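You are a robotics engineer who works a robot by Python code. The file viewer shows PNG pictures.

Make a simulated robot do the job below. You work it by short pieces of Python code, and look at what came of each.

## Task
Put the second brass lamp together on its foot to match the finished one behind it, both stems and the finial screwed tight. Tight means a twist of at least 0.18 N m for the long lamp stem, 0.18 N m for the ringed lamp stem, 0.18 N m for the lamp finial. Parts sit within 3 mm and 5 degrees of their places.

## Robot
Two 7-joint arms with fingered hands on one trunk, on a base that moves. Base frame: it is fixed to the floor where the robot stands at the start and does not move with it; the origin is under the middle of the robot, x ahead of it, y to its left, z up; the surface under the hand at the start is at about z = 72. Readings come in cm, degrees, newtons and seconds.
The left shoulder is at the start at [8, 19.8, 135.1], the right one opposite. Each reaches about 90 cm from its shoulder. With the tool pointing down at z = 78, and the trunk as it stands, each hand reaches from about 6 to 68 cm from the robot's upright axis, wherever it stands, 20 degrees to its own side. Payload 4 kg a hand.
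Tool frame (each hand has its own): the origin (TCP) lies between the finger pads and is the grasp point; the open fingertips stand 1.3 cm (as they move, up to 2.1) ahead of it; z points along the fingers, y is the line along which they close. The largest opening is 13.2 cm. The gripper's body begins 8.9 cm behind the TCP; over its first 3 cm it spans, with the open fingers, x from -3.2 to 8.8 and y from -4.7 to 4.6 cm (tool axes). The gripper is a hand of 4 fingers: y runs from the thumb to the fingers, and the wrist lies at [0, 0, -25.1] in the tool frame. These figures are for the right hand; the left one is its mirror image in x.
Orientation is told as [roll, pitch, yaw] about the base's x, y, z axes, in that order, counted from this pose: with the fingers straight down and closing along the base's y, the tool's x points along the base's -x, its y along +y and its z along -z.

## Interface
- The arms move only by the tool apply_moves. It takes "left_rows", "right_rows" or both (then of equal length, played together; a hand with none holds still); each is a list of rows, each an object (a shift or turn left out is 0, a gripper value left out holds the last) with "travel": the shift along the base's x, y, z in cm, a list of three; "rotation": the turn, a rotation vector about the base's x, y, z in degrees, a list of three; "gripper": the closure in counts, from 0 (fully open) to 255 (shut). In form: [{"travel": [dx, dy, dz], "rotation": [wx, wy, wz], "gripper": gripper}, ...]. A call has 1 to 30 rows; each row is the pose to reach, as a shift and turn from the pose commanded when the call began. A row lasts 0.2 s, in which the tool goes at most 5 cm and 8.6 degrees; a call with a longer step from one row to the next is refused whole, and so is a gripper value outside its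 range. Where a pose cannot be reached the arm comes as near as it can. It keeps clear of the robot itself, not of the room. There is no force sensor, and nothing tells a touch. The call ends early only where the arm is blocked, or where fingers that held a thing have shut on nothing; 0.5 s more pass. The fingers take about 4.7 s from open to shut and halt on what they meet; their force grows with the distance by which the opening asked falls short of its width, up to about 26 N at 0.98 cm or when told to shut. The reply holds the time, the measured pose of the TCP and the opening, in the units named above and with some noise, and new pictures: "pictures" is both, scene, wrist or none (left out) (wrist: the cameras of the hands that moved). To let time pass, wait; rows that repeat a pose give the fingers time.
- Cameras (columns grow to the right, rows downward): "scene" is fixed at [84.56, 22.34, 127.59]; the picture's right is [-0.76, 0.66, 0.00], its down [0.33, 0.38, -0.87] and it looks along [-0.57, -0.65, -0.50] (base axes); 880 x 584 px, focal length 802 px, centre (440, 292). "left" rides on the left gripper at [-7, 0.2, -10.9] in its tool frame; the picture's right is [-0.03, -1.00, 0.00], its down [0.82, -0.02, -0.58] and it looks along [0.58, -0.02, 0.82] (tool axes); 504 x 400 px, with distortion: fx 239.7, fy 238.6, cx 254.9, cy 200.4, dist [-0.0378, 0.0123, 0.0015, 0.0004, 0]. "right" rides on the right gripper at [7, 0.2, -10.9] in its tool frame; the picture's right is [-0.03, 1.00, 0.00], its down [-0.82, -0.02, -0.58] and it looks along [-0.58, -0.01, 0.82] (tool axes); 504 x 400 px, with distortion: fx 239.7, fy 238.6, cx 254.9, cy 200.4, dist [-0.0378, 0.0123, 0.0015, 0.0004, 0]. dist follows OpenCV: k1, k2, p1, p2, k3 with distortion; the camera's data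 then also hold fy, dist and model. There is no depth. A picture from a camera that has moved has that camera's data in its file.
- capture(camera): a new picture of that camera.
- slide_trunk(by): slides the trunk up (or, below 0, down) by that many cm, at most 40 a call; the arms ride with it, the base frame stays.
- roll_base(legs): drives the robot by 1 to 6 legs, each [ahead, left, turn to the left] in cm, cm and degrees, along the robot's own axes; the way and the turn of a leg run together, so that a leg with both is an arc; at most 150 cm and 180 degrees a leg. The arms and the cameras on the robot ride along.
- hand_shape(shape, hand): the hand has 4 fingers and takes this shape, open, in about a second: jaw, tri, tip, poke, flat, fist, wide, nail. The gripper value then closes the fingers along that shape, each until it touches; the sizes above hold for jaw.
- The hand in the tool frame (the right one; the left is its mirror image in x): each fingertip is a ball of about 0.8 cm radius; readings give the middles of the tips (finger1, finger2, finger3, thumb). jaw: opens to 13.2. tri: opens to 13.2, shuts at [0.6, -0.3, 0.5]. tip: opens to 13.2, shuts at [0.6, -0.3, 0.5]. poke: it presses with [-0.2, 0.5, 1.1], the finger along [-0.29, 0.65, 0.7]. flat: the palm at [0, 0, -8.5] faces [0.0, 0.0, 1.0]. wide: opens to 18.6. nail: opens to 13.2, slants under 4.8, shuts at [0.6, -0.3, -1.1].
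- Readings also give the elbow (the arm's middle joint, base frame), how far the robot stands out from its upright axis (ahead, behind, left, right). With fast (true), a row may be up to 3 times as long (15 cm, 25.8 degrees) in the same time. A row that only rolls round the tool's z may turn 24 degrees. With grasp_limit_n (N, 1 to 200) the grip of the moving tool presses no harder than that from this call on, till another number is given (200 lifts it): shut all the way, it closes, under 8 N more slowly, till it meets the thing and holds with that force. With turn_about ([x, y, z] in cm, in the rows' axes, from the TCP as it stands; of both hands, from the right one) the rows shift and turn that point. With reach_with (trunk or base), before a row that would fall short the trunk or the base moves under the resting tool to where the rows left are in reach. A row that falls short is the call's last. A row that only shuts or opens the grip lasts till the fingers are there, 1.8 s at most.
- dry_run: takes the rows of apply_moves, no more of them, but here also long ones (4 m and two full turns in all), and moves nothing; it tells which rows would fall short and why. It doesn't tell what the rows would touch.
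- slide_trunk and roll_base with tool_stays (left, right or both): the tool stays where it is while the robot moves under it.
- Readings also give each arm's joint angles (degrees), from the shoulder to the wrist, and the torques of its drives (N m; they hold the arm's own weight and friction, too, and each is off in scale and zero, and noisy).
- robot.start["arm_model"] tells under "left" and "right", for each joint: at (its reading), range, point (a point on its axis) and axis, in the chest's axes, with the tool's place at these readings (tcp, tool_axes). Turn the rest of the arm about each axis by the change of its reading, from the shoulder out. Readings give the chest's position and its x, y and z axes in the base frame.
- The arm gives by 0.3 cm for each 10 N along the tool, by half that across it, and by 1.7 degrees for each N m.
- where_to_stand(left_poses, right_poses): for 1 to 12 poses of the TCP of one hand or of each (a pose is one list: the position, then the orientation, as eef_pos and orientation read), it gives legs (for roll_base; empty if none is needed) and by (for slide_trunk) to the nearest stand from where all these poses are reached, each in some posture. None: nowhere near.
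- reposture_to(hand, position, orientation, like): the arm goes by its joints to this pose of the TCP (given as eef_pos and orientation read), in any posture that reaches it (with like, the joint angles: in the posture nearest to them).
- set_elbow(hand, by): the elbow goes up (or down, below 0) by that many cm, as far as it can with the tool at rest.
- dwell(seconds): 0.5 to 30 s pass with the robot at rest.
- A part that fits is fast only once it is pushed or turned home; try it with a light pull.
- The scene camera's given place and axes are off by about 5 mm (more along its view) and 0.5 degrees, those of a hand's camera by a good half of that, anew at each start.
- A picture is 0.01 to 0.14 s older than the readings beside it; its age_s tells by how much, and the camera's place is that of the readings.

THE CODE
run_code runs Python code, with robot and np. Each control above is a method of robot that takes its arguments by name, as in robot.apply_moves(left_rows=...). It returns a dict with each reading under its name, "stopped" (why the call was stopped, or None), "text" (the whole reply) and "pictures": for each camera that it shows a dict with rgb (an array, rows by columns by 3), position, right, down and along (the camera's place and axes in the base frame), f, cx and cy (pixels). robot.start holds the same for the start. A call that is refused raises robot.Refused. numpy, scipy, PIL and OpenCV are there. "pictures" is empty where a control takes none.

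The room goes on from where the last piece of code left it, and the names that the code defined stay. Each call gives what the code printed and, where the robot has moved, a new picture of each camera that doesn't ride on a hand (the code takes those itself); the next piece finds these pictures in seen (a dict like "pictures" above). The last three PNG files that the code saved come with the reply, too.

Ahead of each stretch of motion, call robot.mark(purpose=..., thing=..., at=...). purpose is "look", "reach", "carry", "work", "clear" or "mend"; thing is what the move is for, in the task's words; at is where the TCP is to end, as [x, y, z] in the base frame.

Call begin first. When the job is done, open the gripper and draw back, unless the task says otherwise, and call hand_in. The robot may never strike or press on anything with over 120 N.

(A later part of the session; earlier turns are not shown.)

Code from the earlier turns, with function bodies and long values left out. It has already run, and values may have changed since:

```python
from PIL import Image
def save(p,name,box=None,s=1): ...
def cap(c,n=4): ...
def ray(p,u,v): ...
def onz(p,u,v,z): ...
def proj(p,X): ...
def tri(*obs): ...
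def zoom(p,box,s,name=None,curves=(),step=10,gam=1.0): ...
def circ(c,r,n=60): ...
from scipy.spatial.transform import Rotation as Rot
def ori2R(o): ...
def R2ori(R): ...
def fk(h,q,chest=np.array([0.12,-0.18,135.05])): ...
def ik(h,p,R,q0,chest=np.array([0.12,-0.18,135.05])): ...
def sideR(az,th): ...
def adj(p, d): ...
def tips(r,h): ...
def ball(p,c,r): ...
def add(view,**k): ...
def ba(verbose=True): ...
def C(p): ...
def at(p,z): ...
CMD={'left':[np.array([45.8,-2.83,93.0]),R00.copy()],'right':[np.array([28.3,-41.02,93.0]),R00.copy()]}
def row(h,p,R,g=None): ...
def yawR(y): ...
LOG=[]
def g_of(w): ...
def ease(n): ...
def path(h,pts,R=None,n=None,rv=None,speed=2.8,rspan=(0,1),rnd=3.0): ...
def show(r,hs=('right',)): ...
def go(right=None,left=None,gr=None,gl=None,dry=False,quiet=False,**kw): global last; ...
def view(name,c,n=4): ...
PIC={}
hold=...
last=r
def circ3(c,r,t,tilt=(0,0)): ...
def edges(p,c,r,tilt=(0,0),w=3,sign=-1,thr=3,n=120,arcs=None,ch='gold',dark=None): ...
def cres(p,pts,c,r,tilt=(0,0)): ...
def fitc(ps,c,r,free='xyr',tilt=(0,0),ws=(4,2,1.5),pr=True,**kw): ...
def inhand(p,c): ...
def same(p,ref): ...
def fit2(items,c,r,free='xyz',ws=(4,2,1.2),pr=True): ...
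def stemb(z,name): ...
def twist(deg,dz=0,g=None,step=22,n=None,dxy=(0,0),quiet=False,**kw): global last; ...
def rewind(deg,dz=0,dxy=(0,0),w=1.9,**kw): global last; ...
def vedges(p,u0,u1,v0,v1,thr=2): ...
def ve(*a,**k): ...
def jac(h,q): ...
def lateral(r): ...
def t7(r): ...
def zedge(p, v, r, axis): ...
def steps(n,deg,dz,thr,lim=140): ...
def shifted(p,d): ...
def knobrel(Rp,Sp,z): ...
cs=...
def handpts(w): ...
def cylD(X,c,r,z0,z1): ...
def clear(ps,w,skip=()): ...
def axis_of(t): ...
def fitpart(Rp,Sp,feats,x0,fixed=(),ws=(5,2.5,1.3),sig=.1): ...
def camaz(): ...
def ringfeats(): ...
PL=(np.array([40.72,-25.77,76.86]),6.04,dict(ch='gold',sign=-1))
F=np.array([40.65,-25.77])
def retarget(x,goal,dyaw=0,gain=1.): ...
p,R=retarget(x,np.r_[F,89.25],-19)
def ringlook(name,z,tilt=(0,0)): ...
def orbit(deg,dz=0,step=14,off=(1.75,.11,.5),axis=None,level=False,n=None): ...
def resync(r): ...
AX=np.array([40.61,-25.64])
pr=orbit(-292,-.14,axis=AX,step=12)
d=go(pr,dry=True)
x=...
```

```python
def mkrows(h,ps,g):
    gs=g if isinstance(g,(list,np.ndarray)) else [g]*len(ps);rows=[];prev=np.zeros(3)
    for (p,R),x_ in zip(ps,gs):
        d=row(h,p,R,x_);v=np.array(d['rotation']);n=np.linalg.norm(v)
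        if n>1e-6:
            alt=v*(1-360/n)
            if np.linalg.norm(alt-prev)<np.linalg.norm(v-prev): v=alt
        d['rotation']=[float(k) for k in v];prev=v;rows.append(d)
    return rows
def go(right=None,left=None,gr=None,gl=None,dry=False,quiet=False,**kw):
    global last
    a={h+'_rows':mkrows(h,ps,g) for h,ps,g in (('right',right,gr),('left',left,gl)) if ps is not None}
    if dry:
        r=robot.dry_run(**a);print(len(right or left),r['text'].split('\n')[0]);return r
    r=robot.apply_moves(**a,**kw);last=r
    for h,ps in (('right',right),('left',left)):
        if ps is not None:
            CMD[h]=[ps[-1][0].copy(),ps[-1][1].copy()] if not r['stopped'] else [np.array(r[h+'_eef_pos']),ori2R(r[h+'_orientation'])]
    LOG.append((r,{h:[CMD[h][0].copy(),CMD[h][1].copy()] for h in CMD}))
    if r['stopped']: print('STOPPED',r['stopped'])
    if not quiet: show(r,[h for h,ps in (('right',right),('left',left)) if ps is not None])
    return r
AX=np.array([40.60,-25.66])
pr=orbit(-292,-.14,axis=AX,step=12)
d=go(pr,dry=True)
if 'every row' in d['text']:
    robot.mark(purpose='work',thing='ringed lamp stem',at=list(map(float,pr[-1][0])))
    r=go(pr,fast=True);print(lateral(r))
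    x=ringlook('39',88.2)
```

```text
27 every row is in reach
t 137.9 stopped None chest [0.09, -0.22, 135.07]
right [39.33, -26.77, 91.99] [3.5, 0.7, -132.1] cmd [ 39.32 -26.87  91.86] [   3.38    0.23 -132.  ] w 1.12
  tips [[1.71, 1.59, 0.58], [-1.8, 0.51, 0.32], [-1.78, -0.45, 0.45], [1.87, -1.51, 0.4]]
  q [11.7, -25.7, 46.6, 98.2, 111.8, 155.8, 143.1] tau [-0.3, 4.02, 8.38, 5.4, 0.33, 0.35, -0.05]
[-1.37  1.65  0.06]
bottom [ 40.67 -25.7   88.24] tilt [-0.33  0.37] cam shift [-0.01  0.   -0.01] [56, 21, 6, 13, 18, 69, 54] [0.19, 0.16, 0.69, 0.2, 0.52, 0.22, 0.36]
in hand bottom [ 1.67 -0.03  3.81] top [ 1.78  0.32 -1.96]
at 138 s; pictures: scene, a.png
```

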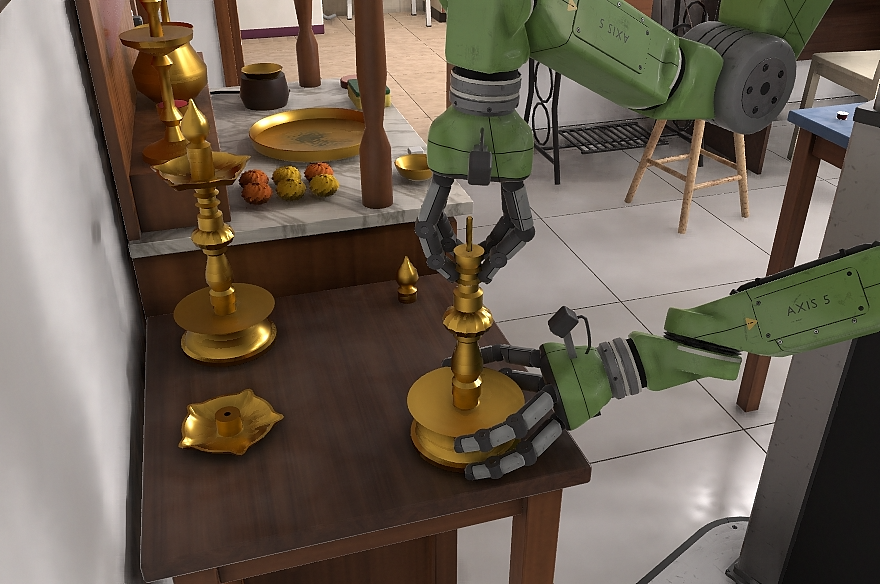

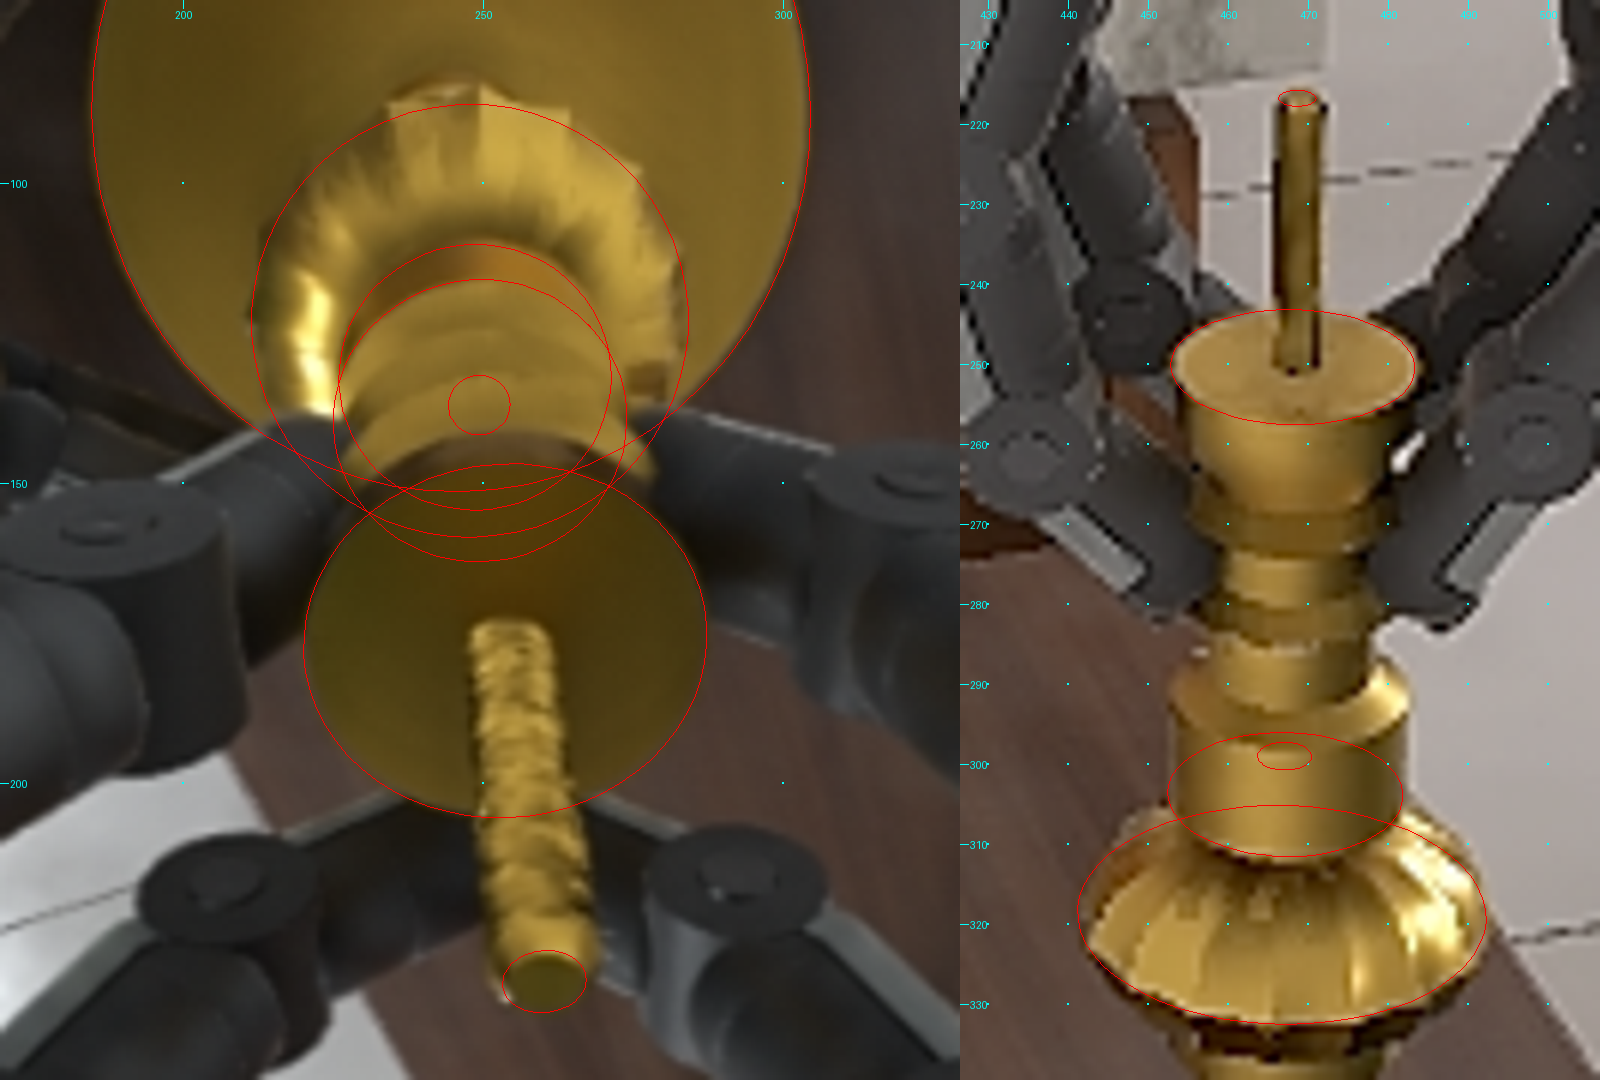

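```python
POFF=(1.82,0,.5)
def topz(name):
    Sp=view('S'+name,'scene',8)
    e=ve(Sp,467,471,208,228,thr=4);print('stud tip v',e);return Sp
def prewind(deg,dz=0,level=False,w=3.5):
    pr=orbit(deg,dz,axis=AX,step=20,off=POFF,level=level);ps=hold('right')+pr+[pr[-1]];gs=[g_of(w)]*(len(pr)+1)+[255]
    d=go(ps,gr=gs,dry=True)
    if 'every row' not in d['text']: return None
    r=go(ps,gr=gs,fast=True);print(lateral(r));return None if r['stopped'] else r
def pturn(deg,pitch=.125,step=16,quiet=False):
    pr=orbit(deg,deg/360*pitch,axis=AX,step=step,off=POFF)
    if abs(deg)>60:
        d=go(pr,dry=True)
        if 'every row' not in d['text']: return None
    r=go(pr,fast=True,quiet=quiet);print(lateral(r),'t7',t7(r),'J7',r['right_joint angles'][6]);return None if r['stopped'] else r
for n in ['S38','S39']: print(ve(PIC[n],467,471,208,228,thr=4),ve(PIC[n],458,464,285,318,thr=3))
TOT=292
if prewind(294,dz=-2.25,level=True) and pturn(-300): TOT+=300
x=ringlook('40',88.1);print(ve(PIC['S40'],467,471,208,228,thr=4),ve(PIC['S40'],458,464,285,318,thr=3))
```

```text
[(213.3, 11.2), (214.65, -28.3), (217.3, -20.0)] [(290.3, 9.2), (295.35, -4.8), (296.7, 9.4), (310.45, -51.9), (315.3, 12.9)]
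[(213.75, 17.0), (215.6, -31.1), (218.5, -18.9), (222.5, -4.9)] [(285.7, 5.0), (292.4, -12.4), (297.5, 27.0), (311.3, -45.7), (315.9, 12.4)]
19 right hand would fall short: row 17 (row 17: the arm would meet the robot's body; short by 0.2 cm and 7.0 degrees; another posture of the arm reaches the last pose; with reach_with the robot looks for a place from which the rows are in reach)
bottom [ 40.66 -25.71  88.24] tilt [-0.29  0.48] cam shift [-0.   -0.   -0.01] [56, 22, 6, 14, 18, 68, 54] [0.14, 0.2, 0.63, 0.2, 0.51, 0.28, 0.36]
in hand bottom [ 1.67 -0.03  3.81] top [ 1.78  0.32 -1.96]
[(213.75, 17.0), (215.6, -31.0), (218.5, -18.8), (222.5, -5.0)] [(285.7, 4.9), (292.35, -12.3), (297.5, 26.9), (311.3, -45.6), (315.9, 12.3)]
at 138 s; pictures: scene, a.png
```

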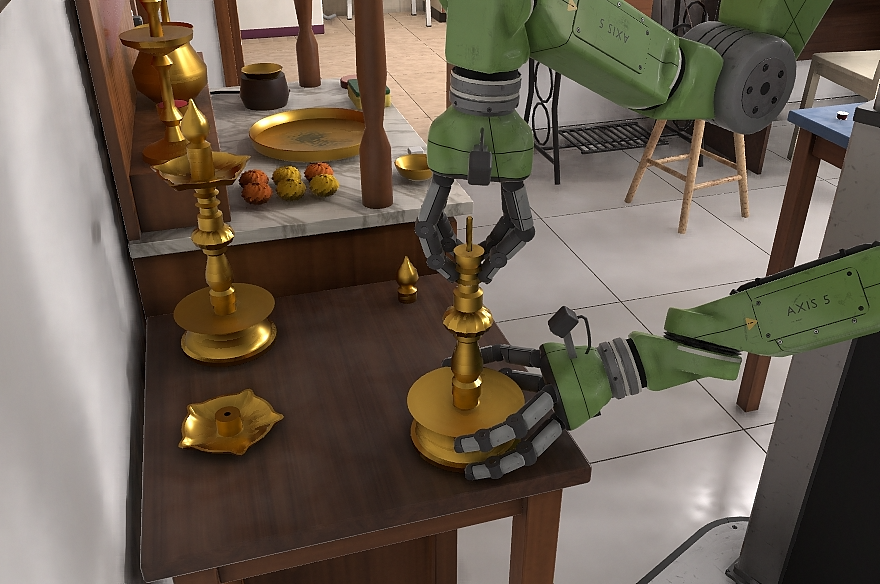

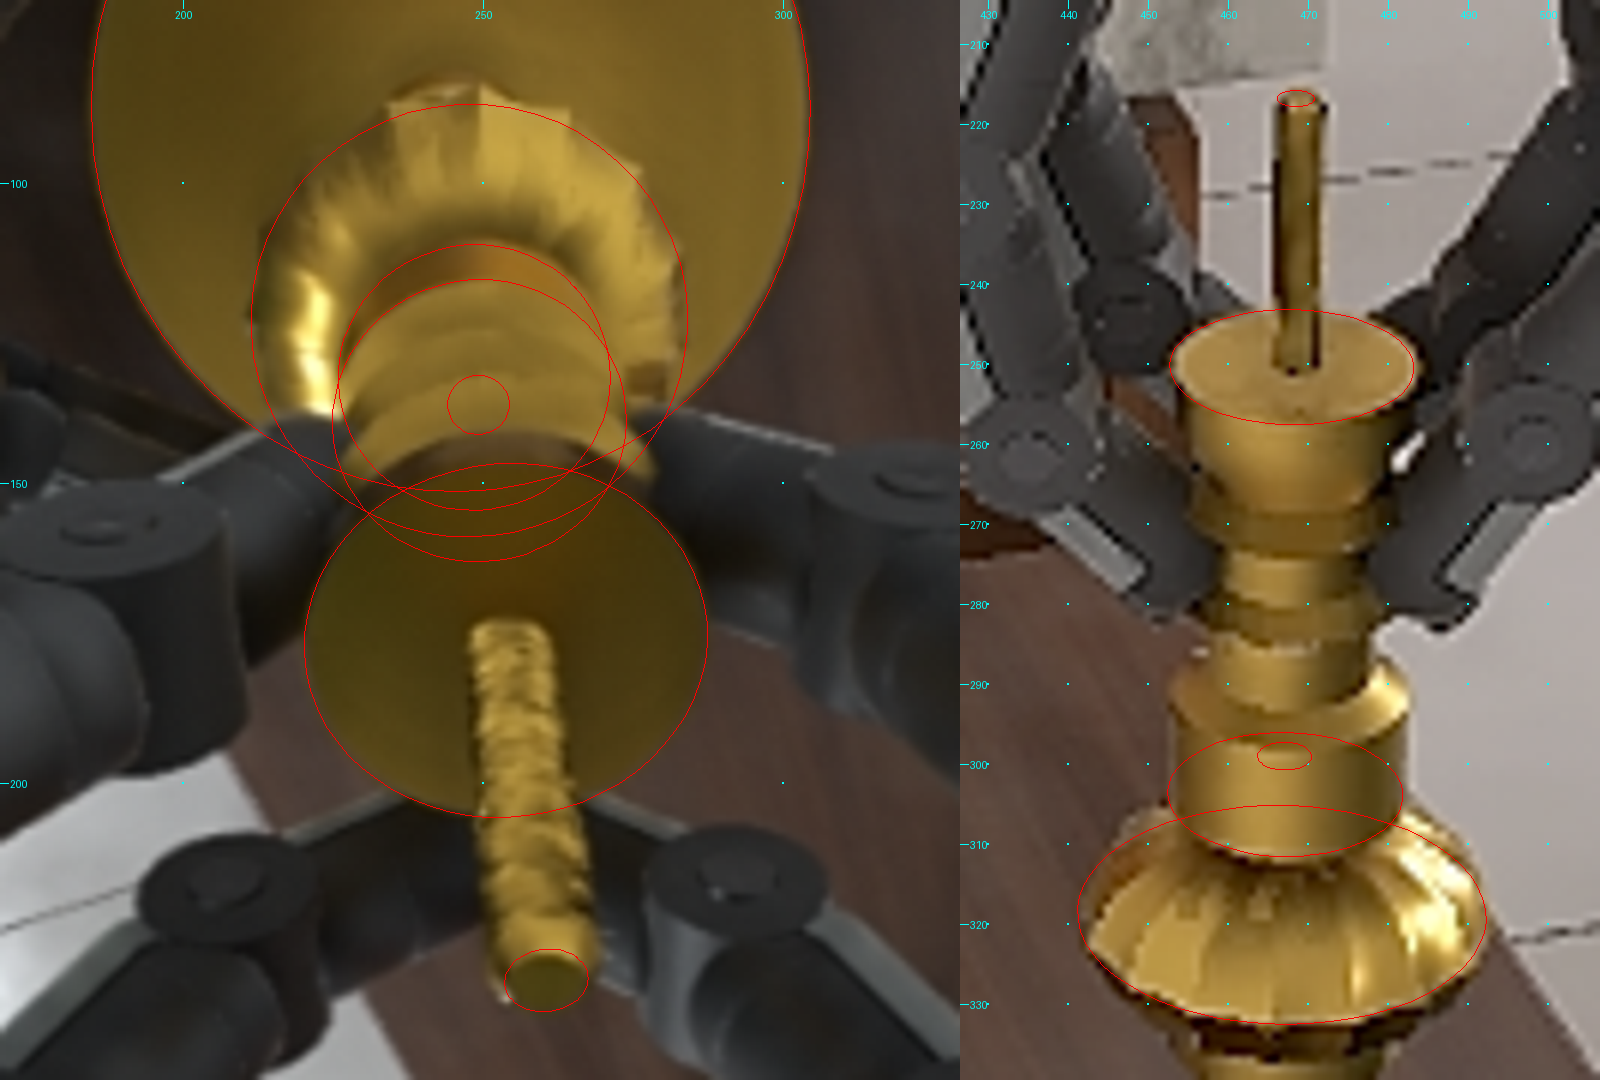

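```python
for deg,lv,st in [(294,False,20),(294,True,14),(285,True,20),(275,True,20),(265,True,20)]:
    pr=orbit(deg,-2.2,axis=AX,step=st,off=POFF,level=lv);print(deg,lv,st,end=' ');d=go(pr,dry=True)
print(np.array([r_['rotation'] for r_ in mkrows('right',orbit(294,-2.2,axis=AX,step=20,off=POFF,level=True),None)]))
```

```text
294 False 20 17 every row is in reach
294 True 14 23 right hand would fall short: row 22 (row 22: the arm would meet the robot's body; short by 0.3 cm and 9.0 degrees; another posture of the arm reaches the last pose; with reach_with the robot looks for a place from which the rows are in reach)
285 True 20 17 right hand would fall short: row 17 (row 17: the arm would meet the robot's body; short by 0.2 cm and 6.0 degrees; another posture of the arm reaches the last pose; with reach_with the robot looks for a place from which the rows are in reach)
275 True 20 16 every row is in reach
265 True 20 16 every row is in reach
[[  0.04   0.06   6.53]
 [  0.11   0.2   19.6 ]
 [  0.15   0.44  39.2 ]
 [  0.11   0.7   58.8 ]
 [ -0.02   0.98  78.4 ]
 [ -0.24   1.26  98.  ]
 [ -0.58   1.52 117.59]
 [ -1.03   1.75 137.19]
 [ -1.63   1.92 156.78]
 [ -2.4    2.   176.37]
 [ -3.37   1.95 195.96]
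 [ -4.6    1.7  215.54]
 [ -6.17   1.14 235.1 ]
 [ -8.21   0.09 254.64]
 [-10.98  -1.77 274.13]
 [-13.49  -3.79 287.06]
 [-15.06  -5.17 293.49]]
at 138 s; pictures: scene
```

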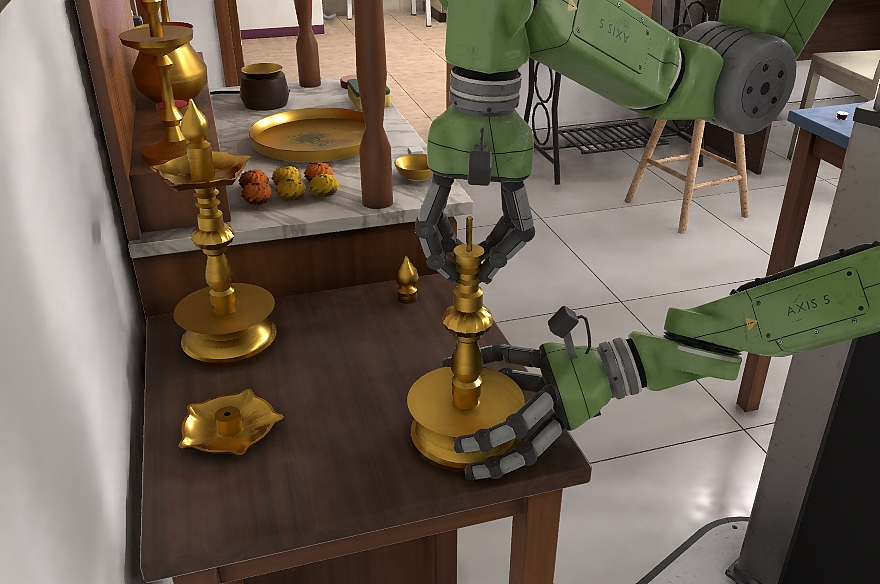

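```python
if prewind(270,dz=-2.1,level=True) and pturn(-278): TOT+=278
x=ringlook('40',88.1);print(ve(PIC['S40'],467,471,208,228,thr=4),ve(PIC['S40'],458,464,285,318,thr=3))
```

```text
18 every row is in reach
t 144.3 stopped None chest [0.13, -0.12, 135.06]
right [39.0, -24.28, 89.59] [0.1, -0.2, 138.2] cmd [ 39.25 -24.44  89.77] [  0.     0.   137.99] w 1.58
  tips [[1.77, 1.89, 0.4], [-1.8, 0.51, 0.32], [-1.79, -0.38, 0.42], [1.87, -1.79, 0.43]]
  q [8.1, -46.8, 84.3, 63.9, 135.0, 126.9, -101.3] tau [3.35, 6.77, 13.87, 7.69, -0.54, -0.55, -0.08]
[-0.39 -3.07  0.07]
20 every row is in reach
t 148.8 stopped None chest [0.09, -0.19, 135.17]
right [38.98, -26.79, 89.66] [0.1, -0.1, -139.8] cmd [ 39.21 -26.83  89.67] [   0.      0.   -140.01] w 1.57
  tips [[1.75, 1.83, 0.41], [-1.8, 0.51, 0.32], [-1.79, -0.38, 0.42], [1.83, -1.77, 0.44]]
  q [12.6, -22.0, 41.2, 96.4, 113.5, 155.1, 150.9] tau [-1.02, 8.15, 11.31, 7.49, 1.19, 0.67, 0.03]
[ 4.74  4.15 -0.02] t7 0.03 J7 150.9
bottom [ 40.65 -25.63  88.07] tilt [ 0.44 -0.41] cam shift [-0.11 -0.13 -0.2 ] [21, 15, 0, 6, 18, 67, 35] [1.02, 0.33, None, 0.49, 0.19, 0.14, 0.96]
in hand bottom [1.99 0.13 1.28] top [ 1.92  0.14 -4.5 ]
[(213.45, 67.7), (217.2, -51.5), (218.7, 16.6), (220.35, -17.6), (222.6, 11.3)] [(286.5, 16.0), (288.35, -3.6), (293.3, -5.4), (298.4, 25.8), (312.3, -43.0), (314.25, 6.6), (315.95, 10.2)]
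at 149 s; pictures: scene, a.png
```

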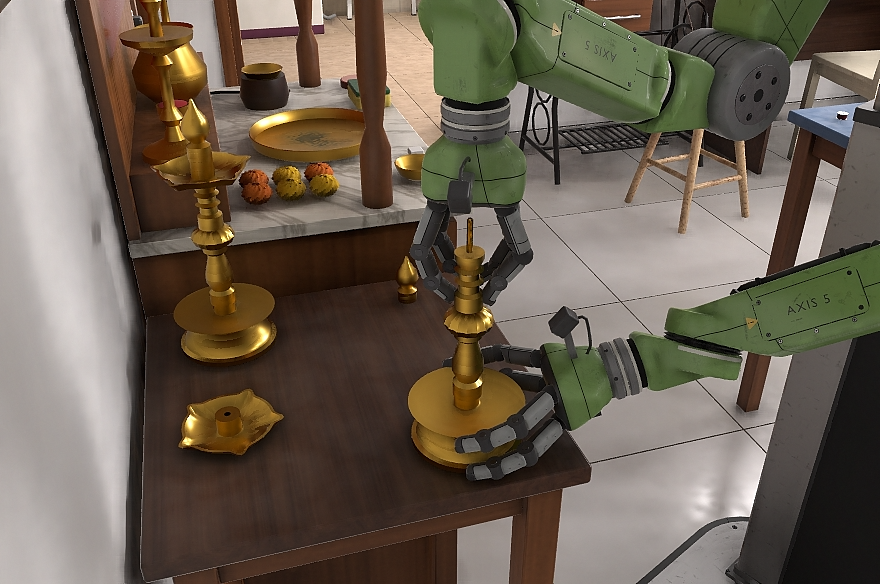

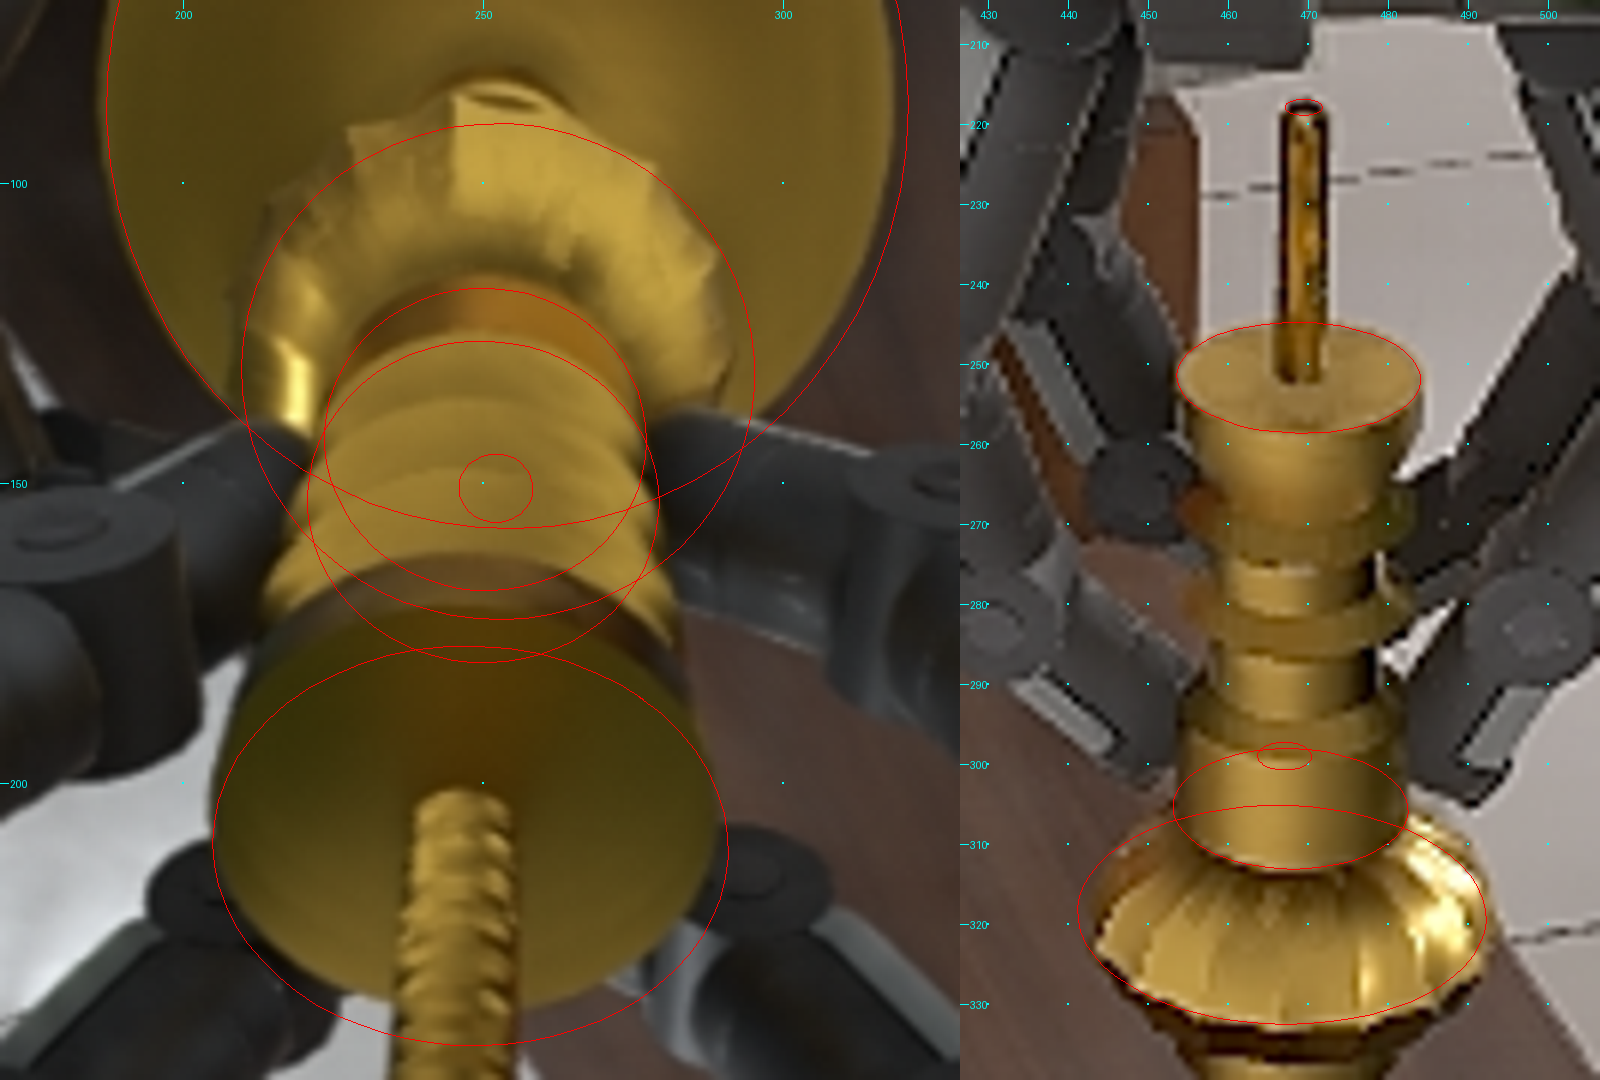

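```python
def orbit2(deg,dz,off0,off1,step=18):
    pr=orbit(deg,dz,axis=AX,step=step,off=off0);n=len(pr)
    return [(p+R@(np.array(off0)-off1)*min(1,(i+1)/(n*.6)),R) for i,(p,R) in enumerate(pr)]
P2=(-1.80,0,.5)
pr=orbit2(280,-.1,POFF,P2);ps=hold('right')+pr
d=go(ps,gr=g_of(3.7),dry=True)
def centre(name,z,r_=1.405,**kw):
    Rp=view('R'+name,'right');a=fitc([C(Rp)],np.r_[F,z],r_,'xyz',ws=(8,4,1.5),ch='lum',sign=0,thr=1.5,**kw);ih=inhand(Rp,a[:3]);print('in hand',ih)
    zoom(C(Rp),(130,100,370,380),4,'a.png',step=50,curves=[circ(a[:3],r_)],gam=.7);return ih
if 'every row' in d['text']:
    r=go(ps,gr=g_of(3.7),fast=True);POFF=P2
    ih=centre('41',93.88)
    S41=view('S41','scene',8);a=fitc([C(S41)],np.r_[F,93.88],1.405,'xy',ws=(3,1.5),ch='lum',sign=0);ps_=fitc([C(S41)],np.r_[F,76.86],6.04,'xy',ws=(3,2,1.5))
    zoom(C(S41),(427,205,507,340),7,'b.png',curves=[circ(a[:3],1.405)],gam=.8)
```

```text
19 every row is in reach
t 153.8 stopped None chest [0.31, -0.09, 135.17]
right [42.1, -26.73, 89.61] [0.5, 0.1, 140.1] cmd [ 41.98 -26.82  89.57] [  0.     0.   139.99] w 3.74
  tips [[1.82, 2.71, 0.48], [-1.77, 2.64, 0.46], [-1.88, -2.61, 0.57], [1.92, -2.74, 0.52]]
  q [11.2, -38.7, 84.1, 55.1, 135.6, 125.2, -105.5] tau [0.5, 6.56, 12.51, 6.52, 0.05, 0.05, 0.03]
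[40.773, -25.808, 93.957, 1.405, 0.0, 0.0] [113] med 0.11
in hand [-1.8   0.04 -4.45]
[40.583, -25.648, 93.88, 1.405, 0.0, 0.0] [67] med 0.1
[40.696, -25.572, 76.86, 6.04, 0.0, 0.0] [79] med 0.1
at 154 s; pictures: scene, a.png, b.png
```

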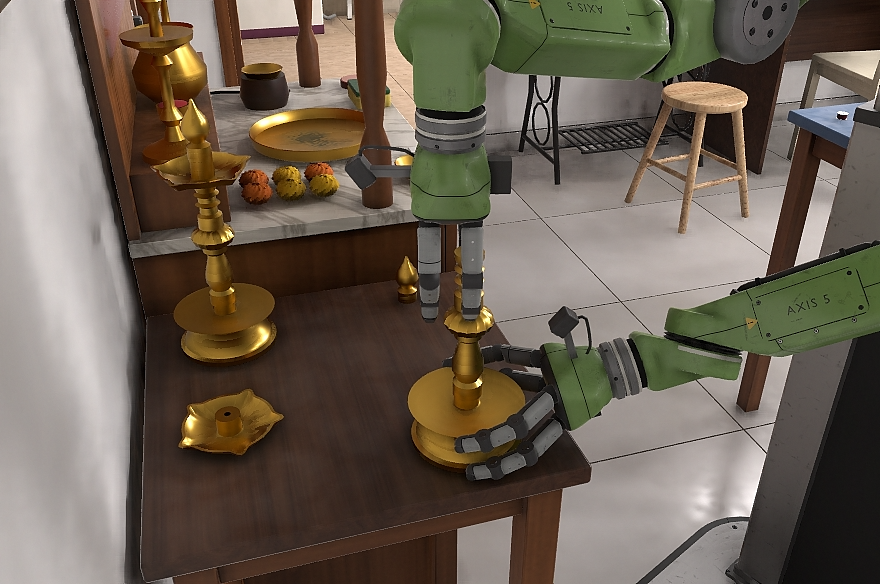

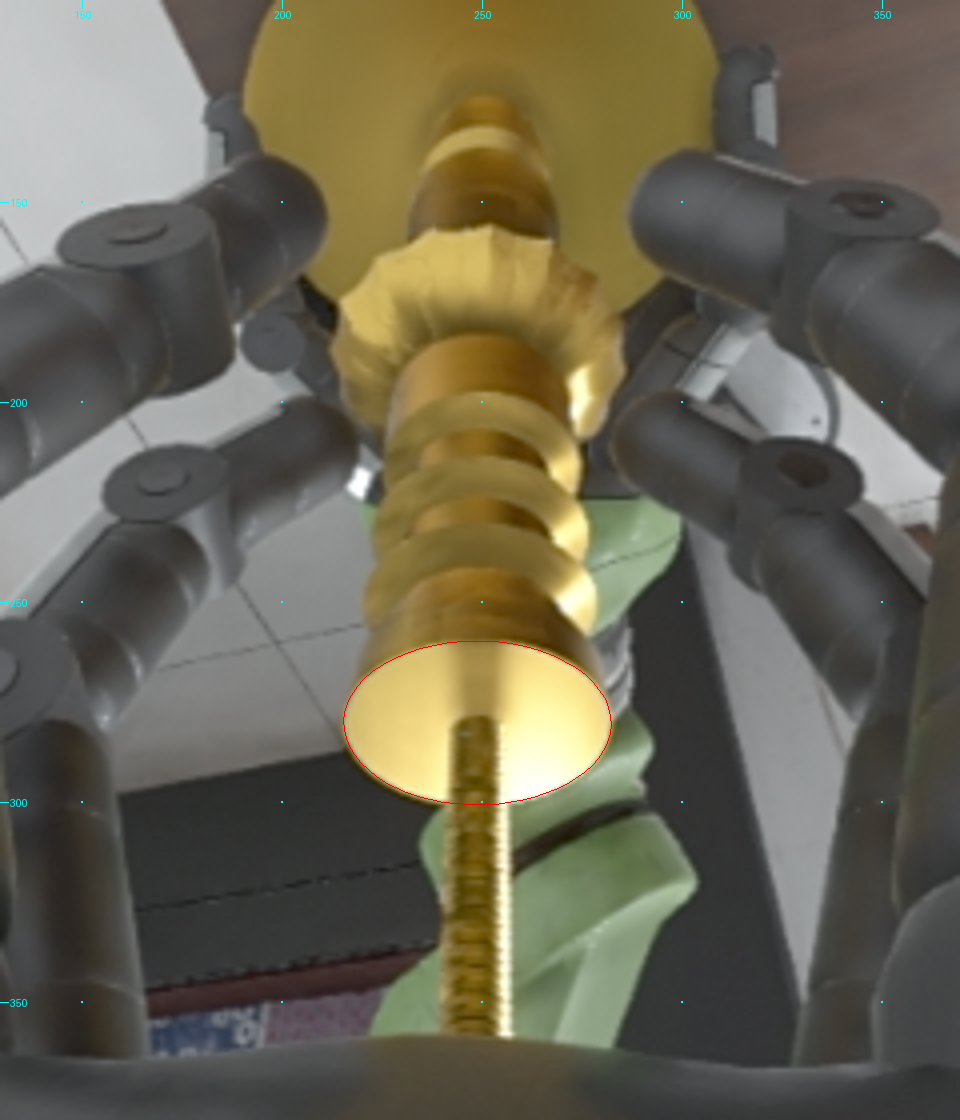

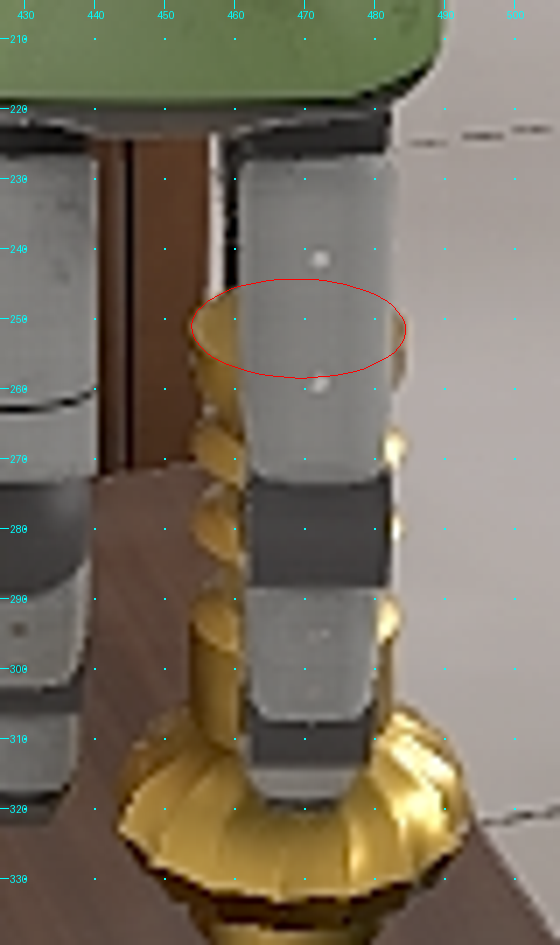

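```python
def sed(name):
    Sp=view('S'+name,'scene',8);print('edges',ve(Sp,459,465,285,318,thr=8),ve(Sp,466,471,285,318,thr=8))
    zoom(C(Sp),(427,205,507,340),7,'b.png',gam=.8)
r=go(hold('right'),gr=255);print(lateral(r))
if pturn(-285): TOT+=285
sed('42');print(TOT)
```

```text
t 158.9 stopped None chest [0.31, -0.09, 135.17]
right [42.09, -26.74, 89.61] [0.3, 0.0, 140.0] cmd [ 41.98 -26.82  89.57] [  0.     0.   139.99] w 0.64
  tips [[1.77, 0.79, 0.53], [-1.76, 1.91, 0.45], [-1.79, -1.99, 0.49], [1.91, -0.51, 0.5]]
  q [11.3, -38.7, 84.0, 55.1, 135.6, 125.2, -105.4] tau [0.14, 6.24, 12.5, 6.8, -0.07, -0.06, -0.01]
[-0.18 -0.23  0.02]
20 every row is in reach
t 163.3 stopped None chest [0.33, -0.1, 135.2]
right [42.17, -24.52, 89.42] [0.3, 0.1, -145.3] cmd [ 42.07 -24.63  89.47] [   0.      0.   -145.01] w 0.65
  tips [[1.77, 0.79, 0.53], [-1.83, 2.01, 0.55], [-1.79, -1.99, 0.49], [1.91, -0.51, 0.5]]
  q [7.8, -11.3, 29.5, 99.1, 109.2, 159.9, 156.8] tau [0.42, 8.5, 9.92, 6.83, -0.04, 0.01, 0.05]
[-0.79 -0.07 -0.04] t7 0.05 J7 156.8
edges [(285.95, -10.2), (299.45, 15.5), (304.0, -10.8), (307.15, -8.8)] [(287.3, 13.2), (295.45, -14.8), (315.05, 9.2)]
855
at 165 s; pictures: scene, b.png
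```

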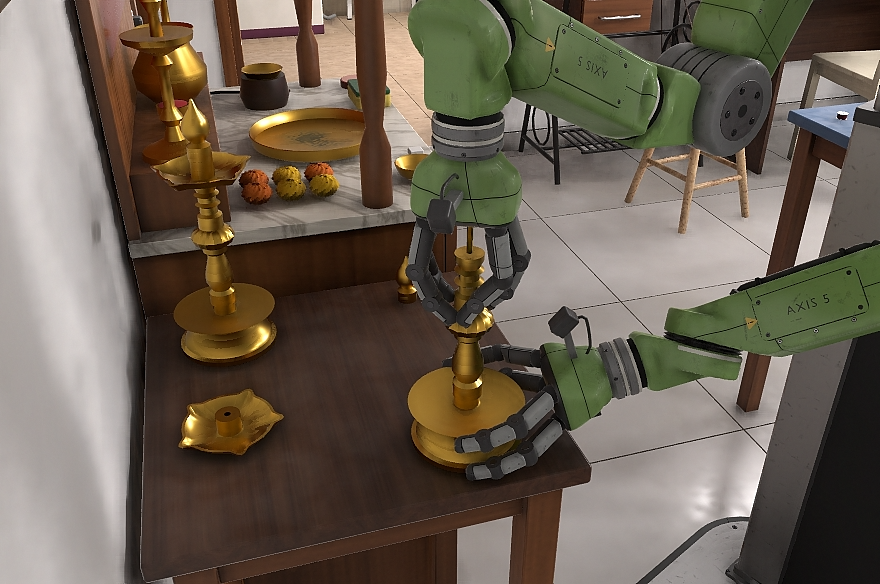

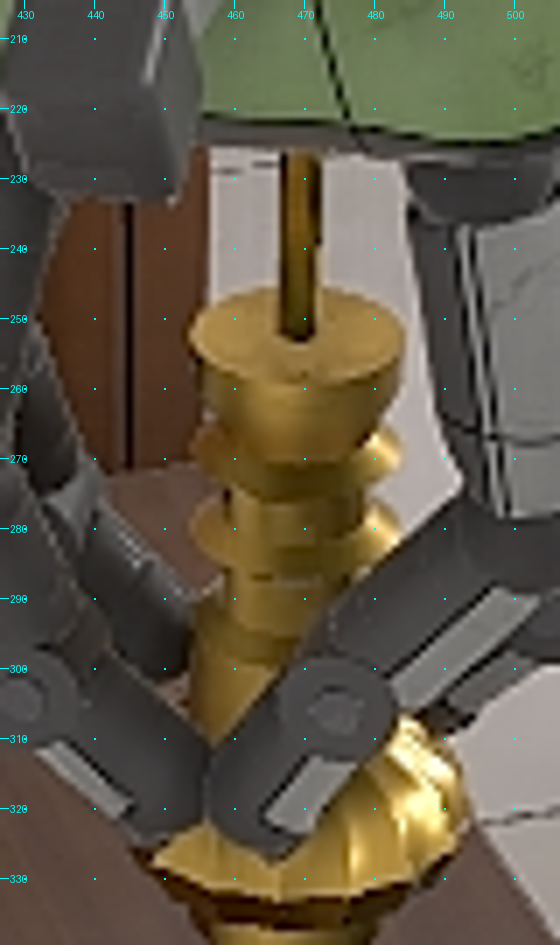

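```python
def prewind(deg,dz=0,w=3.4,wc=1.2):
    pr=orbit(deg,dz,axis=AX,step=18,off=POFF);ps=hold('right')+pr+[pr[-1]];gs=[g_of(w)]*(len(pr)+1)+[g_of(wc)]
    d=go(ps,gr=gs,dry=True)
    if 'every row' not in d['text']: return None
    r=go(ps,gr=gs,fast=True);print(lateral(r));return None if r['stopped'] else r
def stop_(name):
    Sp=view('S'+name,'scene',8);a=fitc([C(Sp)],[40.583,-25.648,93.7],1.405,'xz',ws=(3,1.5),ch='lum',sign=0)
    zoom(C(Sp),(427,205,507,340),7,'b.png',gam=.8,curves=[circ(a[:3],1.405)]);return a
for n in ['S38','S39','S40','S42']: fitc([C(PIC[n])],[40.583,-25.648,93.9],1.405,'xz',ws=(3,1.5),ch='lum',sign=0)
for i in range(2):
    if not(prewind(285) and pturn(-285)): break
    TOT+=285;stop_(str(43+i))
    if abs(t7(last))>.12 or np.linalg.norm(lateral(last)[:2])>6: break
print(TOT)
```

```text
[40.706, -25.648, 94.133, 1.405, 0.0, 0.0] [92] med 0.2
[40.669, -25.648, 94.028, 1.405, 0.0, 0.0] [114] med 0.1
[40.601, -25.648, 93.861, 1.405, 0.0, 0.0] [116] med 0.11
[40.588, -25.648, 93.779, 1.405, 0.0, 0.0] [109] med 0.07
20 every row is in reach
t 176.8 stopped None chest [0.14, -0.14, 135.08]
right [42.03, -26.82, 89.35] [0.3, 0.1, 139.9] cmd [ 41.98 -26.82  89.47] [  0.     0.   139.99] w 2.06
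  tips [[1.83, 0.27, -0.22], [-1.83, 1.71, 0.32], [-1.71, -1.8, 0.45], [1.95, -0.83, -0.02]]
  q [11.3, -38.5, 82.7, 56.6, 135.4, 125.7, -105.6] tau [0.29, 6.42, 12.95, 7.72, -0.18, -0.15, 0.02]
[ 0.   -0.69 -0.01]
20 every row is in reach
t 181.6 stopped None chest [0.17, -0.16, 135.1]
right [42.08, -24.5, 89.22] [0.3, 0.5, -145.2] cmd [ 42.07 -24.63  89.37] [   0.      0.   -145.01] w 2.15
  tips [[1.81, 0.25, -0.14], [-1.76, 1.9, 0.52], [-1.81, -1.68, 0.47], [1.95, -0.83, -0.02]]
  q [7.9, -12.6, 31.2, 98.5, 111.5, 157.8, 158.7] tau [0.09, 7.65, 10.99, 7.3, -0.01, 0.04, 0.0]
[-1.03  0.11  0.01] t7 0.0 J7 158.7
[40.596, -25.648, 93.682, 1.405, 0.0, 0.0] [111] med 0.09
20 every row is in reach
t 193.8 stopped None chest [0.14, -0.14, 135.07]
right [41.99, -26.85, 89.38] [0.2, 0.1, 139.8] cmd [ 41.98 -26.82  89.37] [  0.     0.   139.99] w 2.24
  tips [[1.77, 0.19, -0.3], [-1.79, 1.82, 0.43], [-1.8, -1.86, 0.39], [1.93, -0.8, -0.1]]
  q [11.3, -38.6, 83.5, 55.7, 135.6, 125.3, -105.2] tau [0.16, 6.49, 13.8, 7.74, -0.13, -0.08, -0.03]
[-0.4  -0.44  0.04]
20 every row is in reach
t 198.7 stopped None chest [0.12, -0.11, 135.21]
right [42.18, -24.4, 89.33] [0.3, 0.5, -144.8] cmd [ 42.07 -24.63  89.27] [   0.      0.   -145.01] w 2.64
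  tips [[1.78, 1.31, 0.18], [-1.79, 1.86, 0.55], [-1.88, -1.85, 0.48], [1.87, -1.76, 0.37]]
  q [8.0, -12.7, 31.7, 97.7, 112.5, 156.7, 159.3] tau [0.16, 7.96, 10.28, 6.04, -0.11, 0.0, -0.05]
[-2.11 -0.26  0.06] t7 -0.05 J7 159.3
[40.613, -25.648, 93.6, 1.405, 0.0, 0.0] [114] med 0.1
1425
at 200 s; pictures: scene, b.png
```

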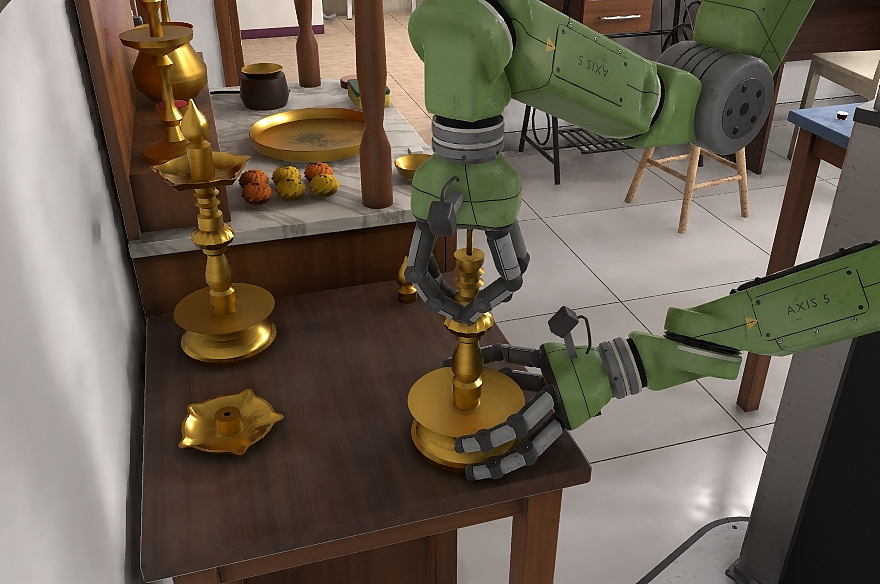

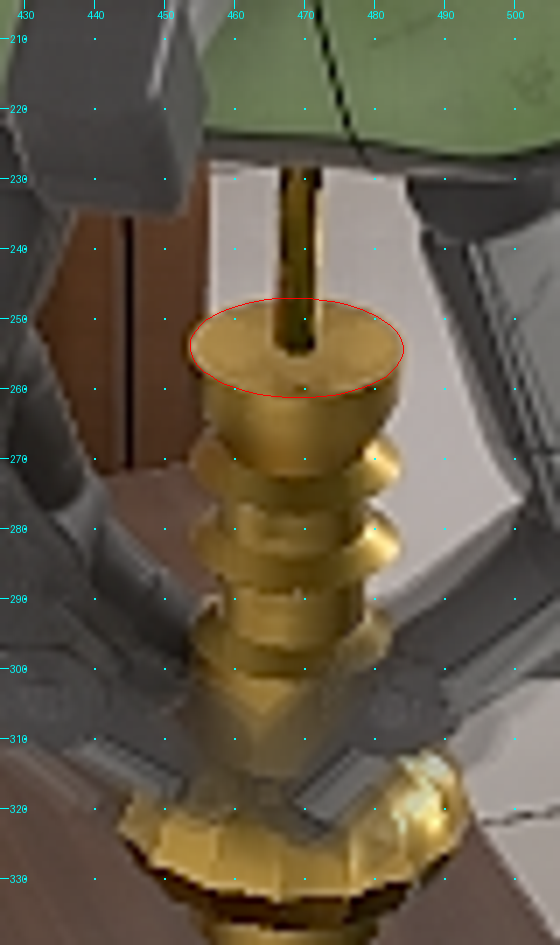

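```python
def psteps(n,deg,thr,pitch=.125,lim=165):
    global TOT
    for i in range(n):
        if last['right_joint angles'][6]-deg*.95>lim: break
        r=pturn(deg,pitch,quiet=True)
        if not r: break
        TOT-=deg
        if abs(t7(r))>thr: break
if prewind(295,dz=.03) and pturn(-205):
    TOT+=205
    if abs(t7(last))<.12: psteps(3,-30,.12)
show(last);stop_('45');print(TOT)
```

```text
21 every row is in reach
t 212.5 stopped None chest [0.19, -0.27, 134.91]
right [42.17, -26.53, 89.21] [0.3, 0.0, 149.8] cmd [ 42.16 -26.56  89.3 ] [  0.     0.   149.99] w 2.26
  tips [[1.78, 0.33, -0.26], [-1.8, 1.75, 0.43], [-1.71, -1.77, 0.46], [1.78, -0.87, -0.1]]
  q [10.8, -38.3, 83.1, 55.7, 135.6, 125.2, -114.6] tau [-0.13, 6.34, 13.26, 7.68, 0.12, 0.01, 0.02]
[ 0.39  0.47 -0.01]
15 every row is in reach
t 216.2 stopped None chest [0.11, -0.21, 135.01]
right [39.66, -24.21, 89.32] [0.1, 0.1, -54.6] cmd [ 39.57 -24.19  89.23] [  0.     0.   -55.01] w 2.28
  tips [[1.79, 0.31, -0.2], [-1.8, 1.75, 0.43], [-1.71, -1.77, 0.46], [1.85, -0.89, -0.03]]
  q [7.9, -26.5, 49.0, 90.5, 119.5, 148.5, 76.1] tau [0.52, 6.69, 10.84, 6.34, -0.03, 0.11, 0.17]
[-0.46  0.11 -0.16] t7 0.17 J7 76.1
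t 216.2 stopped None chest [0.11, -0.21, 135.01]
right [39.66, -24.21, 89.32] [0.1, 0.1, -54.6] cmd [ 39.57 -24.19  89.23] [  0.     0.   -55.01] w 2.28
  tips [[1.79, 0.31, -0.2], [-1.8, 1.75, 0.43], [-1.71, -1.77, 0.46], [1.85, -0.89, -0.03]]
  q [7.9, -26.5, 49.0, 90.5, 119.5, 148.5, 76.1] tau [0.52, 6.69, 10.84, 6.34, -0.03, 0.11, 0.17]
[40.43, -25.648, 93.531, 1.405, 0.0, 0.0] [54] med 0.45
1630
at 218 s; pictures: scene, b.png
```

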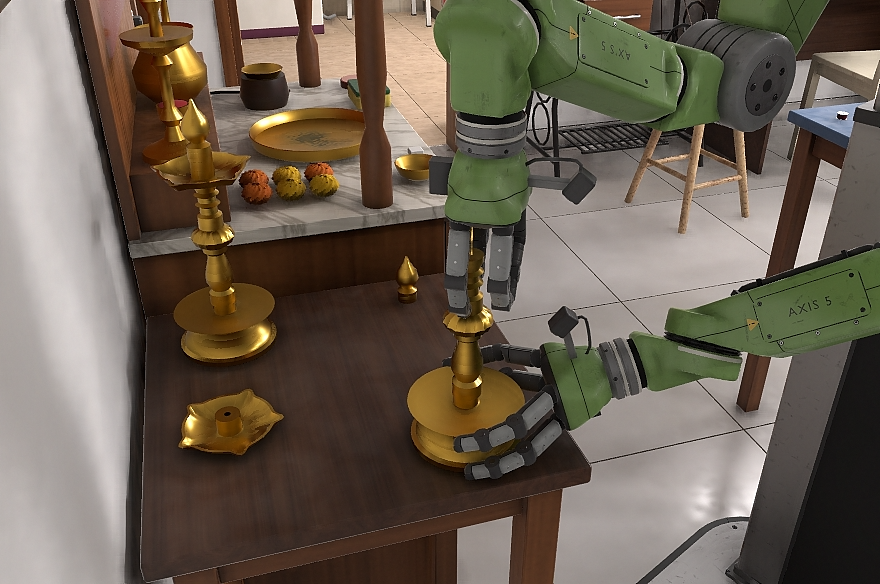

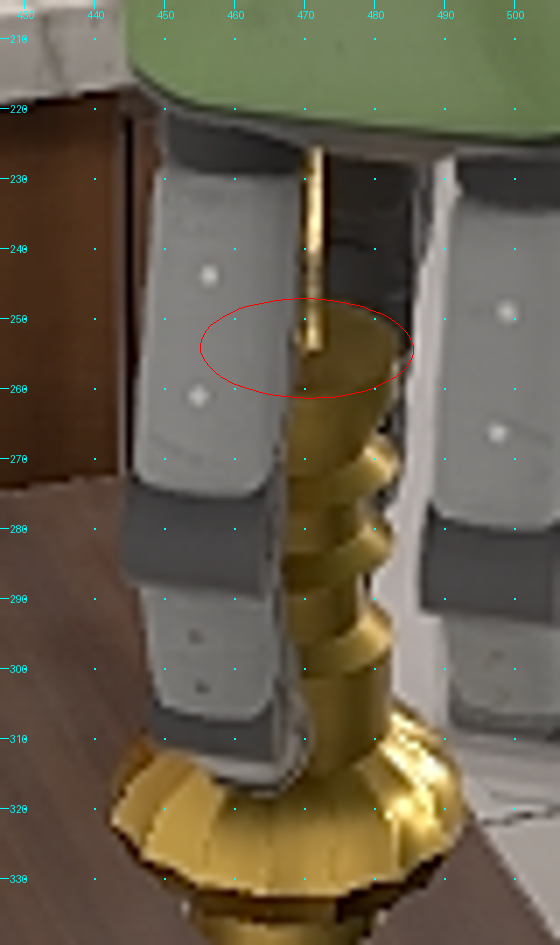

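```python
psteps(2,-7,.34,pitch=0)
show(last,['right','left'])
```

```text
[ 0.64  0.03 -0.23] t7 0.24 J7 82.2
[ 0.88 -0.2  -0.26] t7 0.27 J7 89.1
t 221.6 stopped None chest [0.12, -0.21, 135.01]
right [39.96, -23.95, 89.1] [0.1, 0.3, -68.8] cmd [ 39.96 -23.98  89.23] [  0.     0.   -69.01] w 2.19
  tips [[1.77, 0.31, -0.32], [-1.79, 1.79, 0.38], [-1.76, -1.9, 0.4], [1.79, -0.76, 0.04]]
  q [7.6, -24.0, 45.7, 92.1, 118.0, 150.5, 89.1] tau [-0.23, 6.08, 10.75, 7.13, -0.19, -0.01, 0.27]
left [40.57, -25.77, 74.85] [-3.3, -72.7, -32.5] cmd [ 40.82 -25.72  74.82] [  0. -73. -35.] w 11.03
  tips [[-1.81, 6.19, 0.61], [1.87, 6.31, 0.62], [1.79, -6.05, 0.49], [-1.8, -6.43, 0.62]]
  q [-67.2, 18.9, -12.0, 47.9, 55.4, 38.3, 30.1] tau [-0.02, 12.89, 6.63, 6.04, -0.89, 0.95, -0.3]
at 222 s; pictures: scene
```

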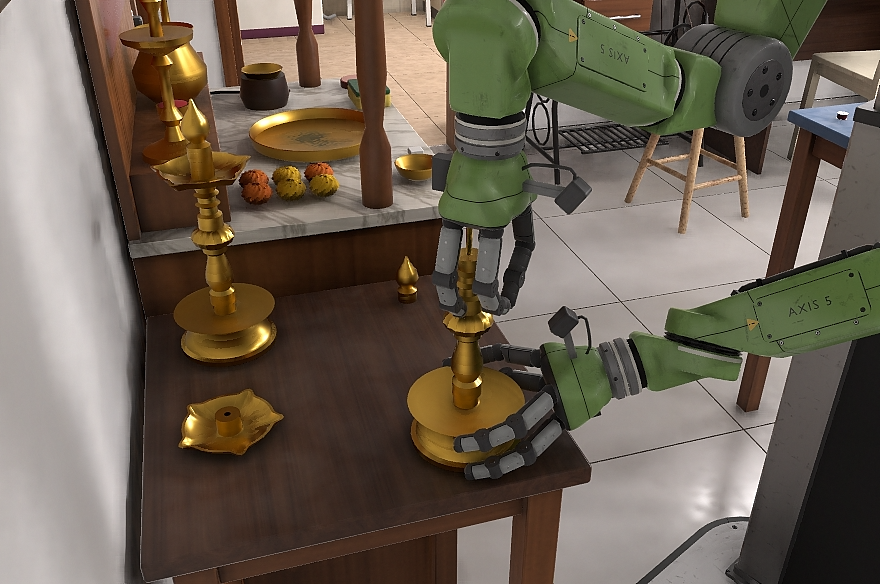

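```python
psteps(2,-9,.34,pitch=0)
show(last)
print(np.mean([t7(r_) for r_,c_ in LOG if abs(t7(r_))<.12]),np.std([t7(r_) for r_,c_ in LOG if abs(t7(r_))<.12]))
```

```text
[-0.15  3.99 -0.12] t7 0.13 J7 97.0
[ 2.57  7.08 -0.21] t7 0.22 J7 105.3
t 225.2 stopped None chest [0.15, -0.34, 134.9]
right [40.55, -24.18, 89.26] [0.3, 0.4, -87.0] cmd [ 40.51 -23.86  89.23] [  0.     0.   -87.01] w 2.19
  tips [[1.88, 0.39, -0.18], [-1.86, 1.82, 0.44], [-1.76, -1.9, 0.4], [1.82, -0.87, -0.01]]
  q [7.6, -20.7, 41.3, 94.3, 116.1, 152.7, 105.3] tau [-2.48, 6.63, 10.55, 6.67, 1.55, 1.36, 0.22]
0.014857142857142857 0.03636100175984694
at 225 s; pictures: scene
```

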